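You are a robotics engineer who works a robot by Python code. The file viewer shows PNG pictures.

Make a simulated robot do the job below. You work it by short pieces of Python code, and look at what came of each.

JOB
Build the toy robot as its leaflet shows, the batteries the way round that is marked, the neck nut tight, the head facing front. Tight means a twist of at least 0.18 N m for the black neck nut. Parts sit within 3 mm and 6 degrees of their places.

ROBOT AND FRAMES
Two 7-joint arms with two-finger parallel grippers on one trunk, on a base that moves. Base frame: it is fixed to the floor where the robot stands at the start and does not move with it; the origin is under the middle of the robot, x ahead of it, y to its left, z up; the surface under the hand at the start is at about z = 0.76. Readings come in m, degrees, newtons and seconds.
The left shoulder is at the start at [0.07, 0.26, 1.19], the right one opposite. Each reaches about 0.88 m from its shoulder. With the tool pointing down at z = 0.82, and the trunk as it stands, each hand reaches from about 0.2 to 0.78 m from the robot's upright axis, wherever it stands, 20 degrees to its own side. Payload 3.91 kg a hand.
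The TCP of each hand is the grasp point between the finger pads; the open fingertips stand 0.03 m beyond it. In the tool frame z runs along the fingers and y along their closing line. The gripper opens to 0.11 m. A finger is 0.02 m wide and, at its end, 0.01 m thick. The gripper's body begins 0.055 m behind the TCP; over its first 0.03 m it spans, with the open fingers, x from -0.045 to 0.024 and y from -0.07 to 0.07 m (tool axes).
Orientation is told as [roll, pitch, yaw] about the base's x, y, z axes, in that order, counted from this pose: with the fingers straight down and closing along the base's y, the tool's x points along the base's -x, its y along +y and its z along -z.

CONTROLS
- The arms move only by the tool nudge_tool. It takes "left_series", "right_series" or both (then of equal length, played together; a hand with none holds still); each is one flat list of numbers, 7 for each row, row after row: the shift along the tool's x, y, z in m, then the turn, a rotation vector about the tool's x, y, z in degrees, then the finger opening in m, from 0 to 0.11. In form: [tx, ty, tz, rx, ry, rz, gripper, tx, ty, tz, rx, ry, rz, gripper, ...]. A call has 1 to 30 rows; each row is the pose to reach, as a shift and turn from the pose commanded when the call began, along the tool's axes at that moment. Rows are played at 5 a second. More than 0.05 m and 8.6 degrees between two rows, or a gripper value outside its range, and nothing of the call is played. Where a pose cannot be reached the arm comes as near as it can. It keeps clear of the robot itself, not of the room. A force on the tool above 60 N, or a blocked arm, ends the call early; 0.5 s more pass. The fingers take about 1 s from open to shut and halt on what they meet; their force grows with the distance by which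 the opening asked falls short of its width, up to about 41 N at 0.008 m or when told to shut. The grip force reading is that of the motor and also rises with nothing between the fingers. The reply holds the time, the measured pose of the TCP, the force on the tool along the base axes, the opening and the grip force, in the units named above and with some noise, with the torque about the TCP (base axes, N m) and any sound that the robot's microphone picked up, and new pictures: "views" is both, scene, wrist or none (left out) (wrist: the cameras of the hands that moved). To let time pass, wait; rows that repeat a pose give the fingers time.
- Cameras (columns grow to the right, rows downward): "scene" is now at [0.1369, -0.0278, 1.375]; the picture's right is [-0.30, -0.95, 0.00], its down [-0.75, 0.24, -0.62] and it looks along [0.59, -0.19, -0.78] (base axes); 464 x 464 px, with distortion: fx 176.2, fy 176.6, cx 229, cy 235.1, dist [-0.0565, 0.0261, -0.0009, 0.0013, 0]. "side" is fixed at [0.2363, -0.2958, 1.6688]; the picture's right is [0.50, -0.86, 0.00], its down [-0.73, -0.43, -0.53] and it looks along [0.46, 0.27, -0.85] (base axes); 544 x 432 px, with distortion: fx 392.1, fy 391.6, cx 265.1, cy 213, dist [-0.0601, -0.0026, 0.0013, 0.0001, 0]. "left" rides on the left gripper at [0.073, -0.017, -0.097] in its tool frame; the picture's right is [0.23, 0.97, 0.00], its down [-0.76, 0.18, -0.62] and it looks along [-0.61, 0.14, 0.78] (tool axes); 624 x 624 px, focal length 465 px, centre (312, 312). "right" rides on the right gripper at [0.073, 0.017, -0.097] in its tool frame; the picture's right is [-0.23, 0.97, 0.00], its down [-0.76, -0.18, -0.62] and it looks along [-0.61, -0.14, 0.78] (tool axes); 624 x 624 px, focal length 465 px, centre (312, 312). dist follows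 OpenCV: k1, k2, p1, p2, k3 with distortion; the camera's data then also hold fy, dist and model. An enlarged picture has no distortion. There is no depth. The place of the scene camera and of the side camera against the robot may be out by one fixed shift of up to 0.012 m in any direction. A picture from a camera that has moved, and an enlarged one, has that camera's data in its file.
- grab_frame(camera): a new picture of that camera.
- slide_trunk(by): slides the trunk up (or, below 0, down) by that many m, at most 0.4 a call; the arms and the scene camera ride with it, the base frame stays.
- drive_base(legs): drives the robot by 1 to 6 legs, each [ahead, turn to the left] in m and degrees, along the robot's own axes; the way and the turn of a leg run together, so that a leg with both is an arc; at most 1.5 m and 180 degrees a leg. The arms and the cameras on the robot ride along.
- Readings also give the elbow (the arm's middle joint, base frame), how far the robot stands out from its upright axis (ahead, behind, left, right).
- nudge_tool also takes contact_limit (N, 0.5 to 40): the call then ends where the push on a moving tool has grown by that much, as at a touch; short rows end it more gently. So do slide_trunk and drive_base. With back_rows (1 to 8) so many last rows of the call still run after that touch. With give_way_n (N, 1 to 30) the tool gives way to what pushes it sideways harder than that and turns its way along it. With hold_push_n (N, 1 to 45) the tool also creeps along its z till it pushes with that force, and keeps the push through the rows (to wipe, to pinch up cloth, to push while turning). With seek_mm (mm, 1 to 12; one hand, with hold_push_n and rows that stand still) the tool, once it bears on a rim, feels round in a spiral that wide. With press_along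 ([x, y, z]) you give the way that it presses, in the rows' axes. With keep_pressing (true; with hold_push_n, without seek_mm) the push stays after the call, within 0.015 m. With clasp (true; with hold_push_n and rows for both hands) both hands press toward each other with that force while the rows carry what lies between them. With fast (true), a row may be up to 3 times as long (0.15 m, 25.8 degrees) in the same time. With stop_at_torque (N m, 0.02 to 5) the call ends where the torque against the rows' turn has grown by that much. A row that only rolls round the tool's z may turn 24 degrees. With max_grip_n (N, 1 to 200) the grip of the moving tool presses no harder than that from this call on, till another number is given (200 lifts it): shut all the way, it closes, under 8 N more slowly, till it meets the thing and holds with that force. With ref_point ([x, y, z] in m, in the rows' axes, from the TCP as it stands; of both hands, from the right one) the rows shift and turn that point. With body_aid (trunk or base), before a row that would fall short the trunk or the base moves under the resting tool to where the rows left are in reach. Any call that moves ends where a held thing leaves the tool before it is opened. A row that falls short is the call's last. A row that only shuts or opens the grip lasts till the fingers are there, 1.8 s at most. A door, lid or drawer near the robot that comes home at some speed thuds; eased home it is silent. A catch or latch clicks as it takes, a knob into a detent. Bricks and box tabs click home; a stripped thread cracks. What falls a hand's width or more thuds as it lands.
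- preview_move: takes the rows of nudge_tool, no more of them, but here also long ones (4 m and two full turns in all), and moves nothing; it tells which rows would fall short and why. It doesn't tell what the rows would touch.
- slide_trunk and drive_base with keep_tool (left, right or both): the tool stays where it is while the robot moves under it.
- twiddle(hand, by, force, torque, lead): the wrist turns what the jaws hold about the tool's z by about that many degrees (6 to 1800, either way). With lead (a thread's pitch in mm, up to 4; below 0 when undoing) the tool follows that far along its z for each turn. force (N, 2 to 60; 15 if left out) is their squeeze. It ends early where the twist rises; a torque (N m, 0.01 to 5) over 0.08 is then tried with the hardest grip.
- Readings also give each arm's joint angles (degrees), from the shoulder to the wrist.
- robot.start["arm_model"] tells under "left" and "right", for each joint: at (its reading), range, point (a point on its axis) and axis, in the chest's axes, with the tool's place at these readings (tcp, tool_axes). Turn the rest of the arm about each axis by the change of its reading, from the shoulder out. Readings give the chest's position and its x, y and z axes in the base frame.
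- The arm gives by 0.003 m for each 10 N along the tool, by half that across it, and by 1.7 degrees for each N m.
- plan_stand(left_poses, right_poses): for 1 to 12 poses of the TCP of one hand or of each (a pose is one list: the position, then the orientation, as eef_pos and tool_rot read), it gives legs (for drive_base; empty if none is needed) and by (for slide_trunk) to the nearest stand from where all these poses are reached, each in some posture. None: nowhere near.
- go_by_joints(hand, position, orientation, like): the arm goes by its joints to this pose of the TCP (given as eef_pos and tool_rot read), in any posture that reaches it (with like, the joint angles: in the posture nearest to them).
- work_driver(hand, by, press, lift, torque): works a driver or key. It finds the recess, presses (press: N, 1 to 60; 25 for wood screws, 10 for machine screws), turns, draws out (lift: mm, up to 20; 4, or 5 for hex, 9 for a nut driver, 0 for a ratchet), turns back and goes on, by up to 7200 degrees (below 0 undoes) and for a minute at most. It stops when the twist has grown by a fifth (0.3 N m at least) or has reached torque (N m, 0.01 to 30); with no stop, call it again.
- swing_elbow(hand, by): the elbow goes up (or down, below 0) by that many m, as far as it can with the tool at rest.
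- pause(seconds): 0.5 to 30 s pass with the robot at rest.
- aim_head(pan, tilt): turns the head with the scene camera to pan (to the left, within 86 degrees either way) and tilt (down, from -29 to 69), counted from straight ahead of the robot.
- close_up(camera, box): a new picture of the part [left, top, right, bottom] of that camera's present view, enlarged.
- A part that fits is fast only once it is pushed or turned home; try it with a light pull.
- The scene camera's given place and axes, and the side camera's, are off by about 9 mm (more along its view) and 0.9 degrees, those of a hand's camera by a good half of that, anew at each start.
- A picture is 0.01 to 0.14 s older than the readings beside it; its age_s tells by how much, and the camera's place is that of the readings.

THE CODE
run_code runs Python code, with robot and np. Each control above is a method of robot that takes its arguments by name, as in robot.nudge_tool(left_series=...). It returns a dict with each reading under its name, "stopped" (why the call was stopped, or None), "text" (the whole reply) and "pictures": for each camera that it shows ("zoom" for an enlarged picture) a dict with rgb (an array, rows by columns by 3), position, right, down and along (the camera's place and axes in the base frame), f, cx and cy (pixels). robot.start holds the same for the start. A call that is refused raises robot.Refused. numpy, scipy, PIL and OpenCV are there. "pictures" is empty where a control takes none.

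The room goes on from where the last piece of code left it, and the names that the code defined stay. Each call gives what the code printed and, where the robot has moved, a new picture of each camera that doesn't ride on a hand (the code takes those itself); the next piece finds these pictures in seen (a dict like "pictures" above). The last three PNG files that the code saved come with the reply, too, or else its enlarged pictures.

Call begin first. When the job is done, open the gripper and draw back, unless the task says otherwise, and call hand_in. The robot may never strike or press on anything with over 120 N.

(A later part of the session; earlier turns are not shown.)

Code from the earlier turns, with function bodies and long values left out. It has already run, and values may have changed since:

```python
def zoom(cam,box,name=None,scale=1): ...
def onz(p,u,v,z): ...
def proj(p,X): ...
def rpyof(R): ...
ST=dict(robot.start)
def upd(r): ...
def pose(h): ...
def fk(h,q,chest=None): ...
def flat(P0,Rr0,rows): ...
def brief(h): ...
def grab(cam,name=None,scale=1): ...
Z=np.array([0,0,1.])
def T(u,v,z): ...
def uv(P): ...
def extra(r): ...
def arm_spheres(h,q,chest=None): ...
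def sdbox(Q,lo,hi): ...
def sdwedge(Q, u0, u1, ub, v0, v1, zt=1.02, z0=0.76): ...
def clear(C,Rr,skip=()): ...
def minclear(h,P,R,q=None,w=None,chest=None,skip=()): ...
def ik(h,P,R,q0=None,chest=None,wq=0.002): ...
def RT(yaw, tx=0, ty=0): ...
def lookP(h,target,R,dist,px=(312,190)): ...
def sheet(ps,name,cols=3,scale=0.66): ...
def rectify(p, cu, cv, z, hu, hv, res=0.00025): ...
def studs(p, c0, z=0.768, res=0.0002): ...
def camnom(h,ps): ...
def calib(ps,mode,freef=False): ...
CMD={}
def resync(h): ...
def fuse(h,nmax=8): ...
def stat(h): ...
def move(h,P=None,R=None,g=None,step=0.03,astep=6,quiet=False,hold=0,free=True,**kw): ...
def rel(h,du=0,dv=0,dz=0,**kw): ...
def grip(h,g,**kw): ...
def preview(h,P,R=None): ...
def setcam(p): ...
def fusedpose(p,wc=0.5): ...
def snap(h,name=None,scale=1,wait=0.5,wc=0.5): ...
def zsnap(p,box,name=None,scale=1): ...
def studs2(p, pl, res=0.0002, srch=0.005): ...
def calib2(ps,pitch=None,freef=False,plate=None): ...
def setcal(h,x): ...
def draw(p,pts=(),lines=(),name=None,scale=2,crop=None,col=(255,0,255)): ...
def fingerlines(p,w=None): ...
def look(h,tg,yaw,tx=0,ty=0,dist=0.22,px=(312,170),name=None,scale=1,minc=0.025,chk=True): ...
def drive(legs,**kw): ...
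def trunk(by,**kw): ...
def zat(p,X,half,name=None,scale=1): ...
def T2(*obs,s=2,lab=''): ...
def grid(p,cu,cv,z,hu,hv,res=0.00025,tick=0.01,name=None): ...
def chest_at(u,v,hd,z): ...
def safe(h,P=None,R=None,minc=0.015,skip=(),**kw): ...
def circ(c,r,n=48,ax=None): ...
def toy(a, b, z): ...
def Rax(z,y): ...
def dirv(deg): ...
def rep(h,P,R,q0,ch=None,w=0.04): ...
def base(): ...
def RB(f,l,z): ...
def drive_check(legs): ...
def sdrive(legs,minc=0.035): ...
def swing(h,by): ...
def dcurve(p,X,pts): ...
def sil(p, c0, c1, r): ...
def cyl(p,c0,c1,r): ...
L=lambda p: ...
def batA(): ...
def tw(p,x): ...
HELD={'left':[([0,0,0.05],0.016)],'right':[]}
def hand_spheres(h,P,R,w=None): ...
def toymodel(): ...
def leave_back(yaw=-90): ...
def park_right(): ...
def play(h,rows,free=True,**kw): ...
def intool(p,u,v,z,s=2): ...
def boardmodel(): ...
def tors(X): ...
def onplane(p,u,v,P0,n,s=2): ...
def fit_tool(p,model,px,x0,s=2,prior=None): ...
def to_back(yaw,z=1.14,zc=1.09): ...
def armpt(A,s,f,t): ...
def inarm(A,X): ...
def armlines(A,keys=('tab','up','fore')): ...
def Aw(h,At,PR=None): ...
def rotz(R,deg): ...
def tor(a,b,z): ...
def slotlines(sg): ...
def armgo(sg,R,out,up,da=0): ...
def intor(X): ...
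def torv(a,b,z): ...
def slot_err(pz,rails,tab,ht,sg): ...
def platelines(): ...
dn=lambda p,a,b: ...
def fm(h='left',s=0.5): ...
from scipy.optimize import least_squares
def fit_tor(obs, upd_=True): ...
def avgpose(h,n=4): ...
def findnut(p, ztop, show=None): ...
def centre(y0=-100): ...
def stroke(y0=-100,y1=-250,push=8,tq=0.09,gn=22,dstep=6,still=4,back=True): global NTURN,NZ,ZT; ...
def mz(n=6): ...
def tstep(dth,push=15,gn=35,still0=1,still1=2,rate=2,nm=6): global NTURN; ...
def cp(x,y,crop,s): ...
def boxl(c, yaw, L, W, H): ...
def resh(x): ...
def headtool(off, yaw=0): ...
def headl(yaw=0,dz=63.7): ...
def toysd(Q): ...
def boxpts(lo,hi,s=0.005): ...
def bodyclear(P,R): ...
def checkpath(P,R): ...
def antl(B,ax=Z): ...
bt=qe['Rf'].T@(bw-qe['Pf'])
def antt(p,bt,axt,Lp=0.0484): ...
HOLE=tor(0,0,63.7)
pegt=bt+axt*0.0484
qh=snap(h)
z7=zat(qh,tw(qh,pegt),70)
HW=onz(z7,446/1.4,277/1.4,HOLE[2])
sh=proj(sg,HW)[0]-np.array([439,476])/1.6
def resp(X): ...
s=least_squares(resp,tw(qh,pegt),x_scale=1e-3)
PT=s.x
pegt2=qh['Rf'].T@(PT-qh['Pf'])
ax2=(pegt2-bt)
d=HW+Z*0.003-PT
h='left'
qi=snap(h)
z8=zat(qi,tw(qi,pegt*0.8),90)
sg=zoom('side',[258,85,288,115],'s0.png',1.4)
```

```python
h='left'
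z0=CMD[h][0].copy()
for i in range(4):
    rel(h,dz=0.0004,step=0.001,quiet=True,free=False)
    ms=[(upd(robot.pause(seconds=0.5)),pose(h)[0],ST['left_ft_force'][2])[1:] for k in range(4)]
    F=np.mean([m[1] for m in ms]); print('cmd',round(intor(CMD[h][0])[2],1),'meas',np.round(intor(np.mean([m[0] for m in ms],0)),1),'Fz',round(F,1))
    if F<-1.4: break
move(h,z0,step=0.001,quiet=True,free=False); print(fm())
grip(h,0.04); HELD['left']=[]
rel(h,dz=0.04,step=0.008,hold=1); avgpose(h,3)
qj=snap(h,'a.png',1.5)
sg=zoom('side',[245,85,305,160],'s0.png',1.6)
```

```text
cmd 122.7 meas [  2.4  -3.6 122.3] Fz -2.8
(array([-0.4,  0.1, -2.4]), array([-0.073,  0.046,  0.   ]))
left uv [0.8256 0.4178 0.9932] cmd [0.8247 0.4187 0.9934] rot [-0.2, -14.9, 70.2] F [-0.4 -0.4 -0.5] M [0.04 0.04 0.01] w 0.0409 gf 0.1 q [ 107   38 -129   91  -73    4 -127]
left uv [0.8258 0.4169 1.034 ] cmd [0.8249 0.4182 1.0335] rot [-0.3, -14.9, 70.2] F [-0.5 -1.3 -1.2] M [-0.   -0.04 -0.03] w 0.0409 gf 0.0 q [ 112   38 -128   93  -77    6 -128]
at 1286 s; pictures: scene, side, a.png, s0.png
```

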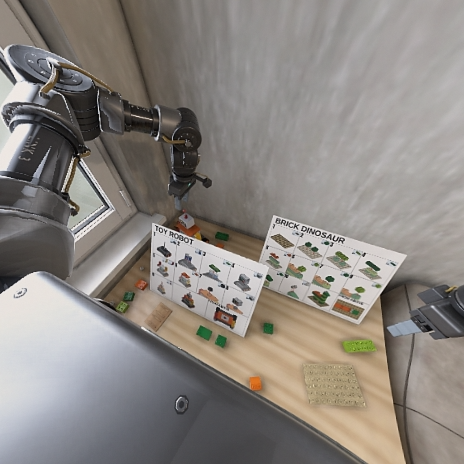

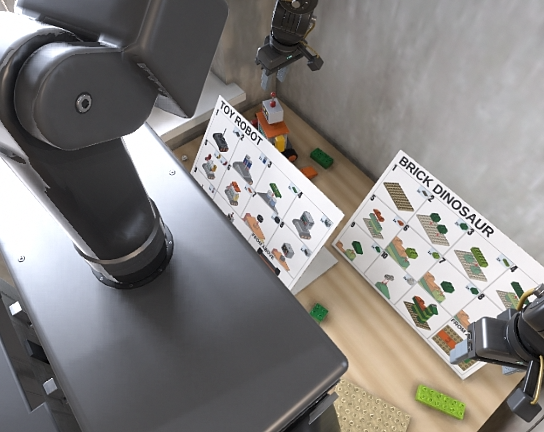

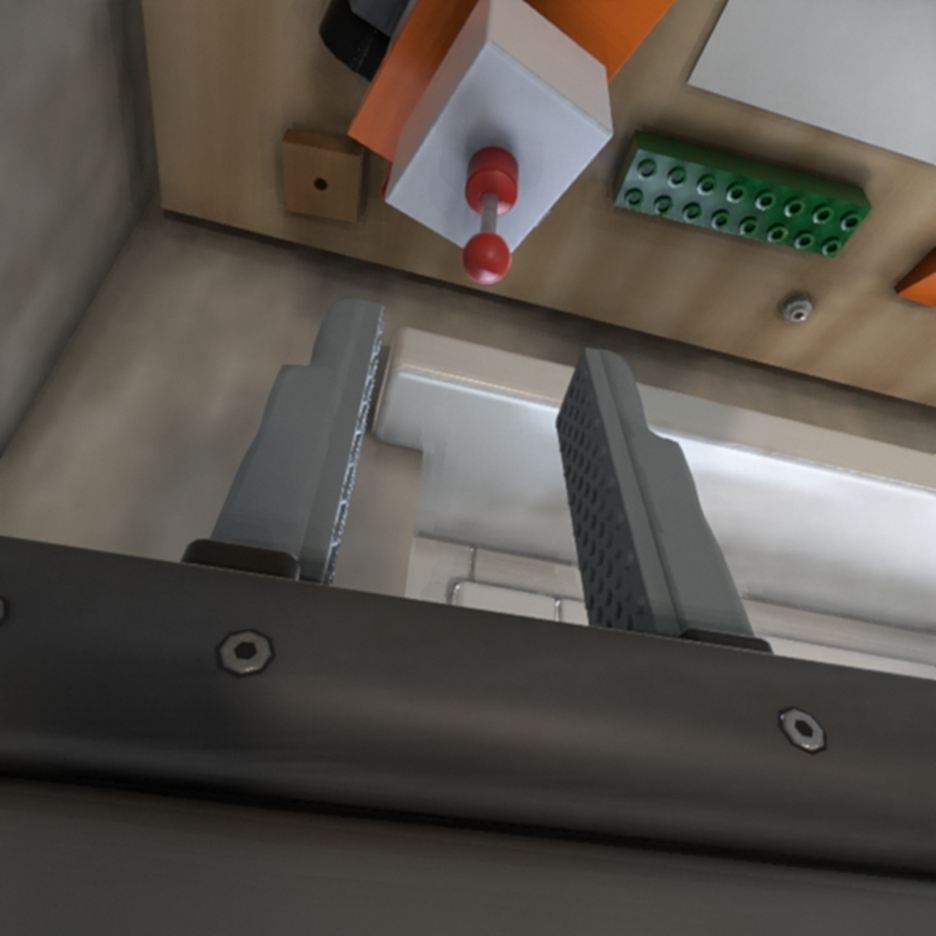

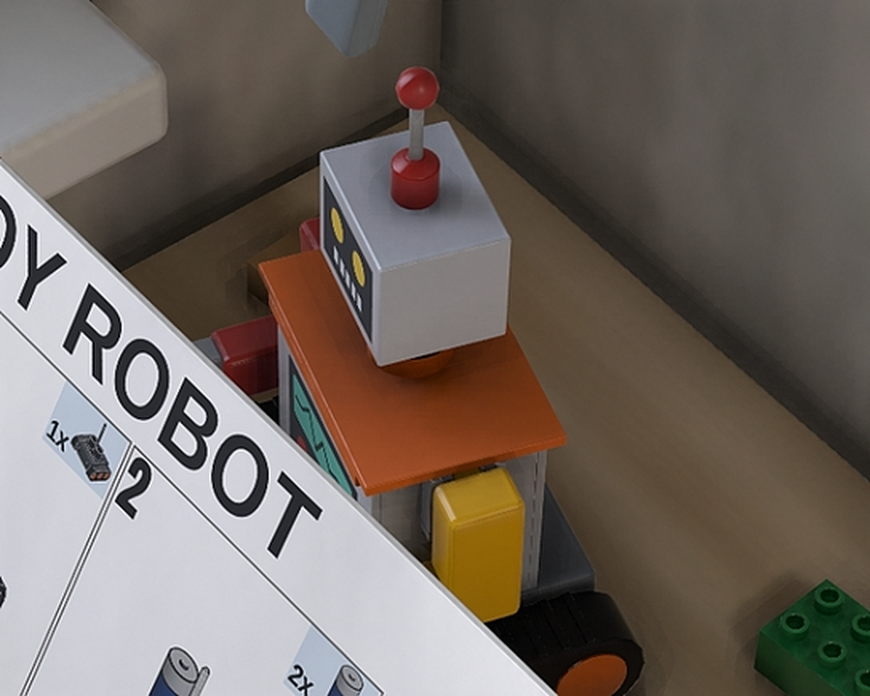

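```python
h='left'
safe(h,T(0.826,0.42,1.07),RT(-250),g=0.09,quiet=True)
safe(h,tor(-25,0,185),RT(-198.7),hold=1); avgpose(h,4)
pf=snap(h); draw(pf,lines=platelines()[:1]+headl()[:1],name='a.png',scale=2.4,crop=(120,0,520,330))
safe(h,T(0.83,0.39,1.12),step=0.025,quiet=True)
trunk(0.04)
leave_back()
print(stat(h))
sdrive([[-0.18,0]])
safe('left',RB(0.40,0.20,1.12),RT(-100),quiet=True)
print(stat('left'),stat('right'),base())
upd(robot.aim_head(pan=15,tilt=42))
zoom('side',[245,85,325,180],'s0.png',1.6)
zoom('side',[185,90,350,310],'s1.png',2.0)
```

```text
left uv [0.7993 0.4316 1.0559] cmd [0.8003 0.4302 1.0561] rot [0.1, -0.2, 139.0] F [ 0.4  0.5 -0.6] M [0. 0. 0.] w 0.0902 gf 0.1 q [ 113   51 -120   96  -77   13  -67]
   planned clearance (0.057, 'hand toyleaf') now hand toyleaf 0.061 arm wall 0.081
None  [0.2574, -0.1052, 1.3195] [-0.831, 0.109]
left uv [0.7204 0.1791 1.1406] cmd [0.7201 0.1798 1.1401] rot [0.1, 0.2, -111.9] F [ 0.2 -0.3  0.1] M [ 0.03  0.02 -0.02] w 0.0902 gf 0.0 q [ 117   26 -110  123  -70   16   95]
{'lefthand': (0.085, 'toyleaf'), 'leftarm': (0.194, 'wall'), 'righthand': (0.238, 'dinoleaf'), 'rightarm': (0.298, 'back')} -> 0.098 0.003 -0.2
None  base uv [ 0.0956 -0.0035] head -0.3999999999999986
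left uv [0.4959 0.1917 1.1199] cmd [0.4964 0.1927 1.12  ] rot [0.3, 0.1, -122.0] F [ 0.2 -0.2 -0.2] M [0.01 0.02 0.01] w 0.0902 gf 0.1 q [ 115   29 -110  134  -70   11   93] right uv [ 0.4766 -0.2933  1.1065] cmd [ 0.4792 -0.2926  1.1056] rot [-0.1, 0.2, 17.4] F [-0.2 -0.3  0.3] M [0.01 0.05 0.01] w 0.0698 gf 0.0 q [ 117   46 -116  139  -73    8  140] (np.float64(0.09555280764690112), np.float64(-0.003457014722895592), -0.3999999999999986)
at 1304 s; pictures: scene, side, a.png, s0.png, s1.png
```

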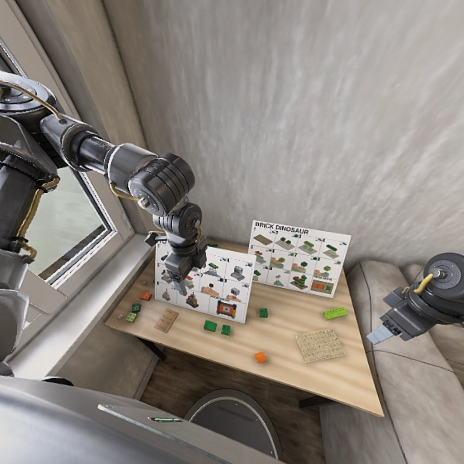

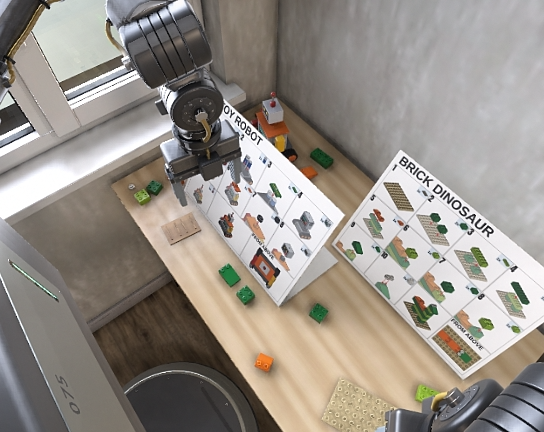

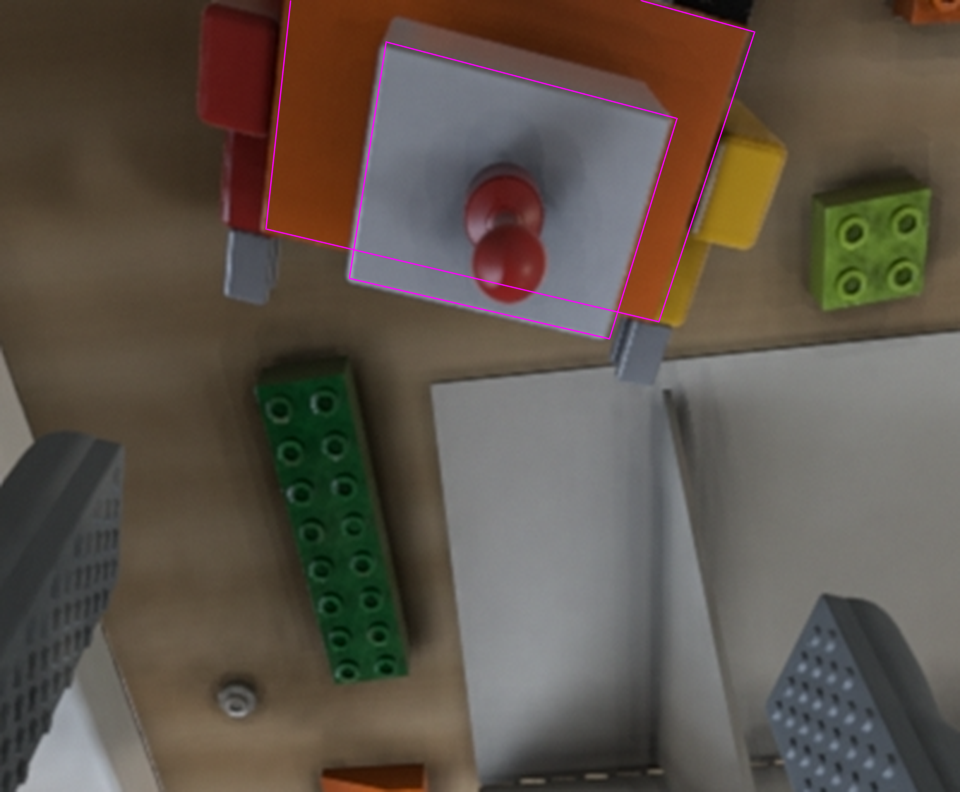

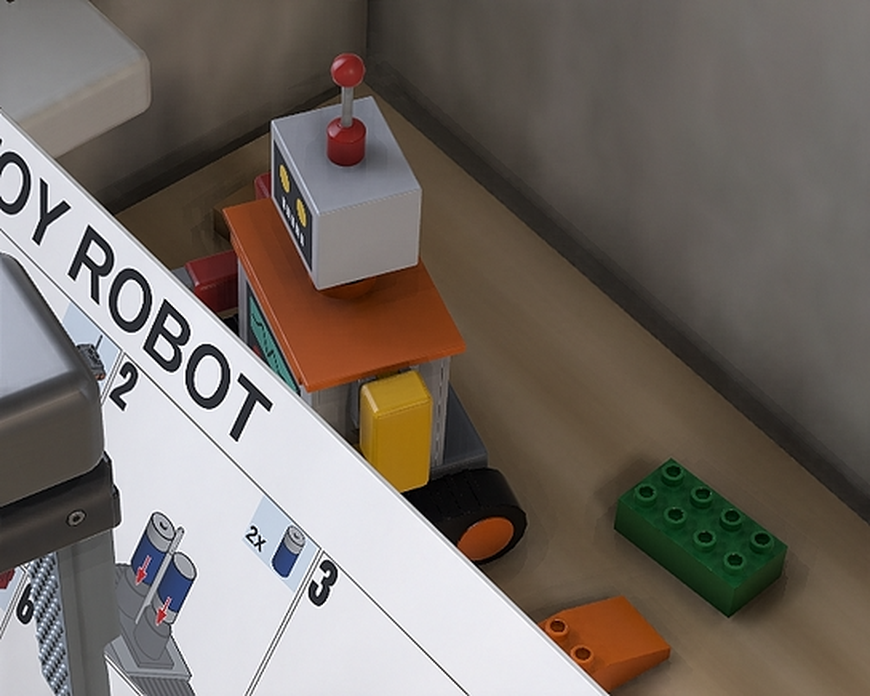

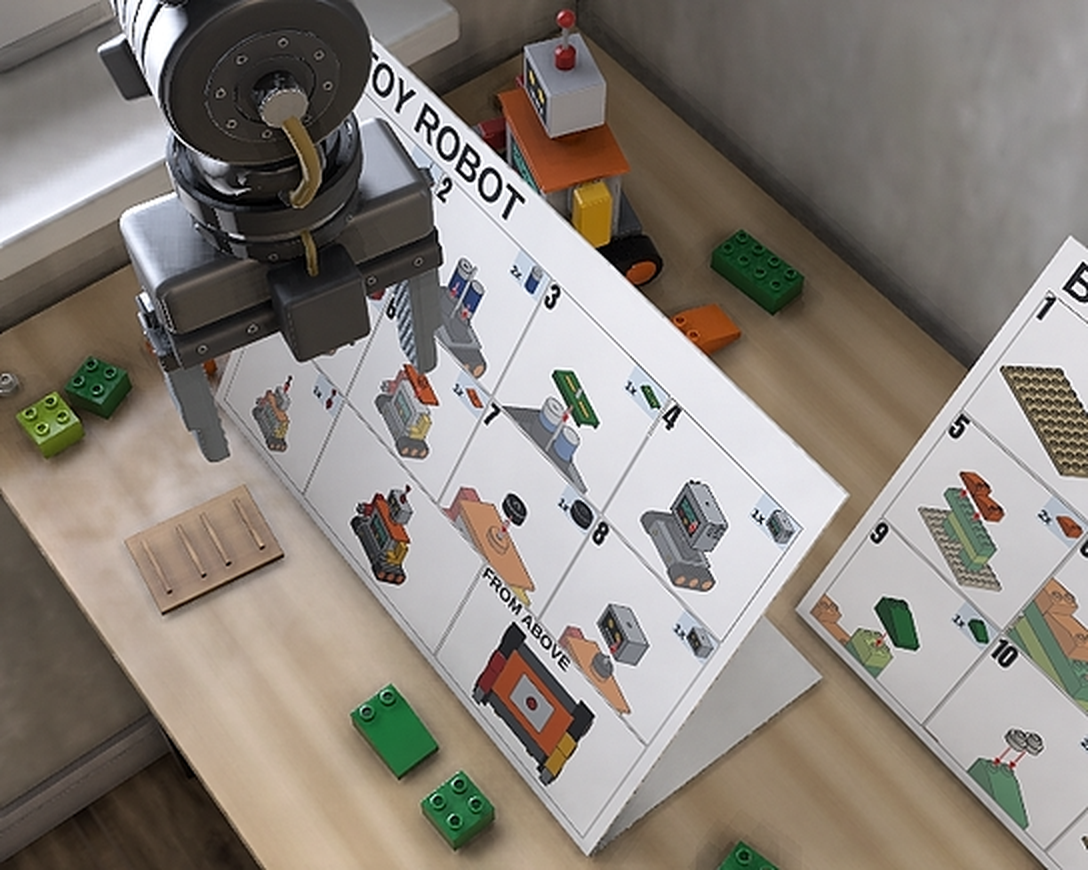

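Request:
hand_in()

```text
Handed in.
```

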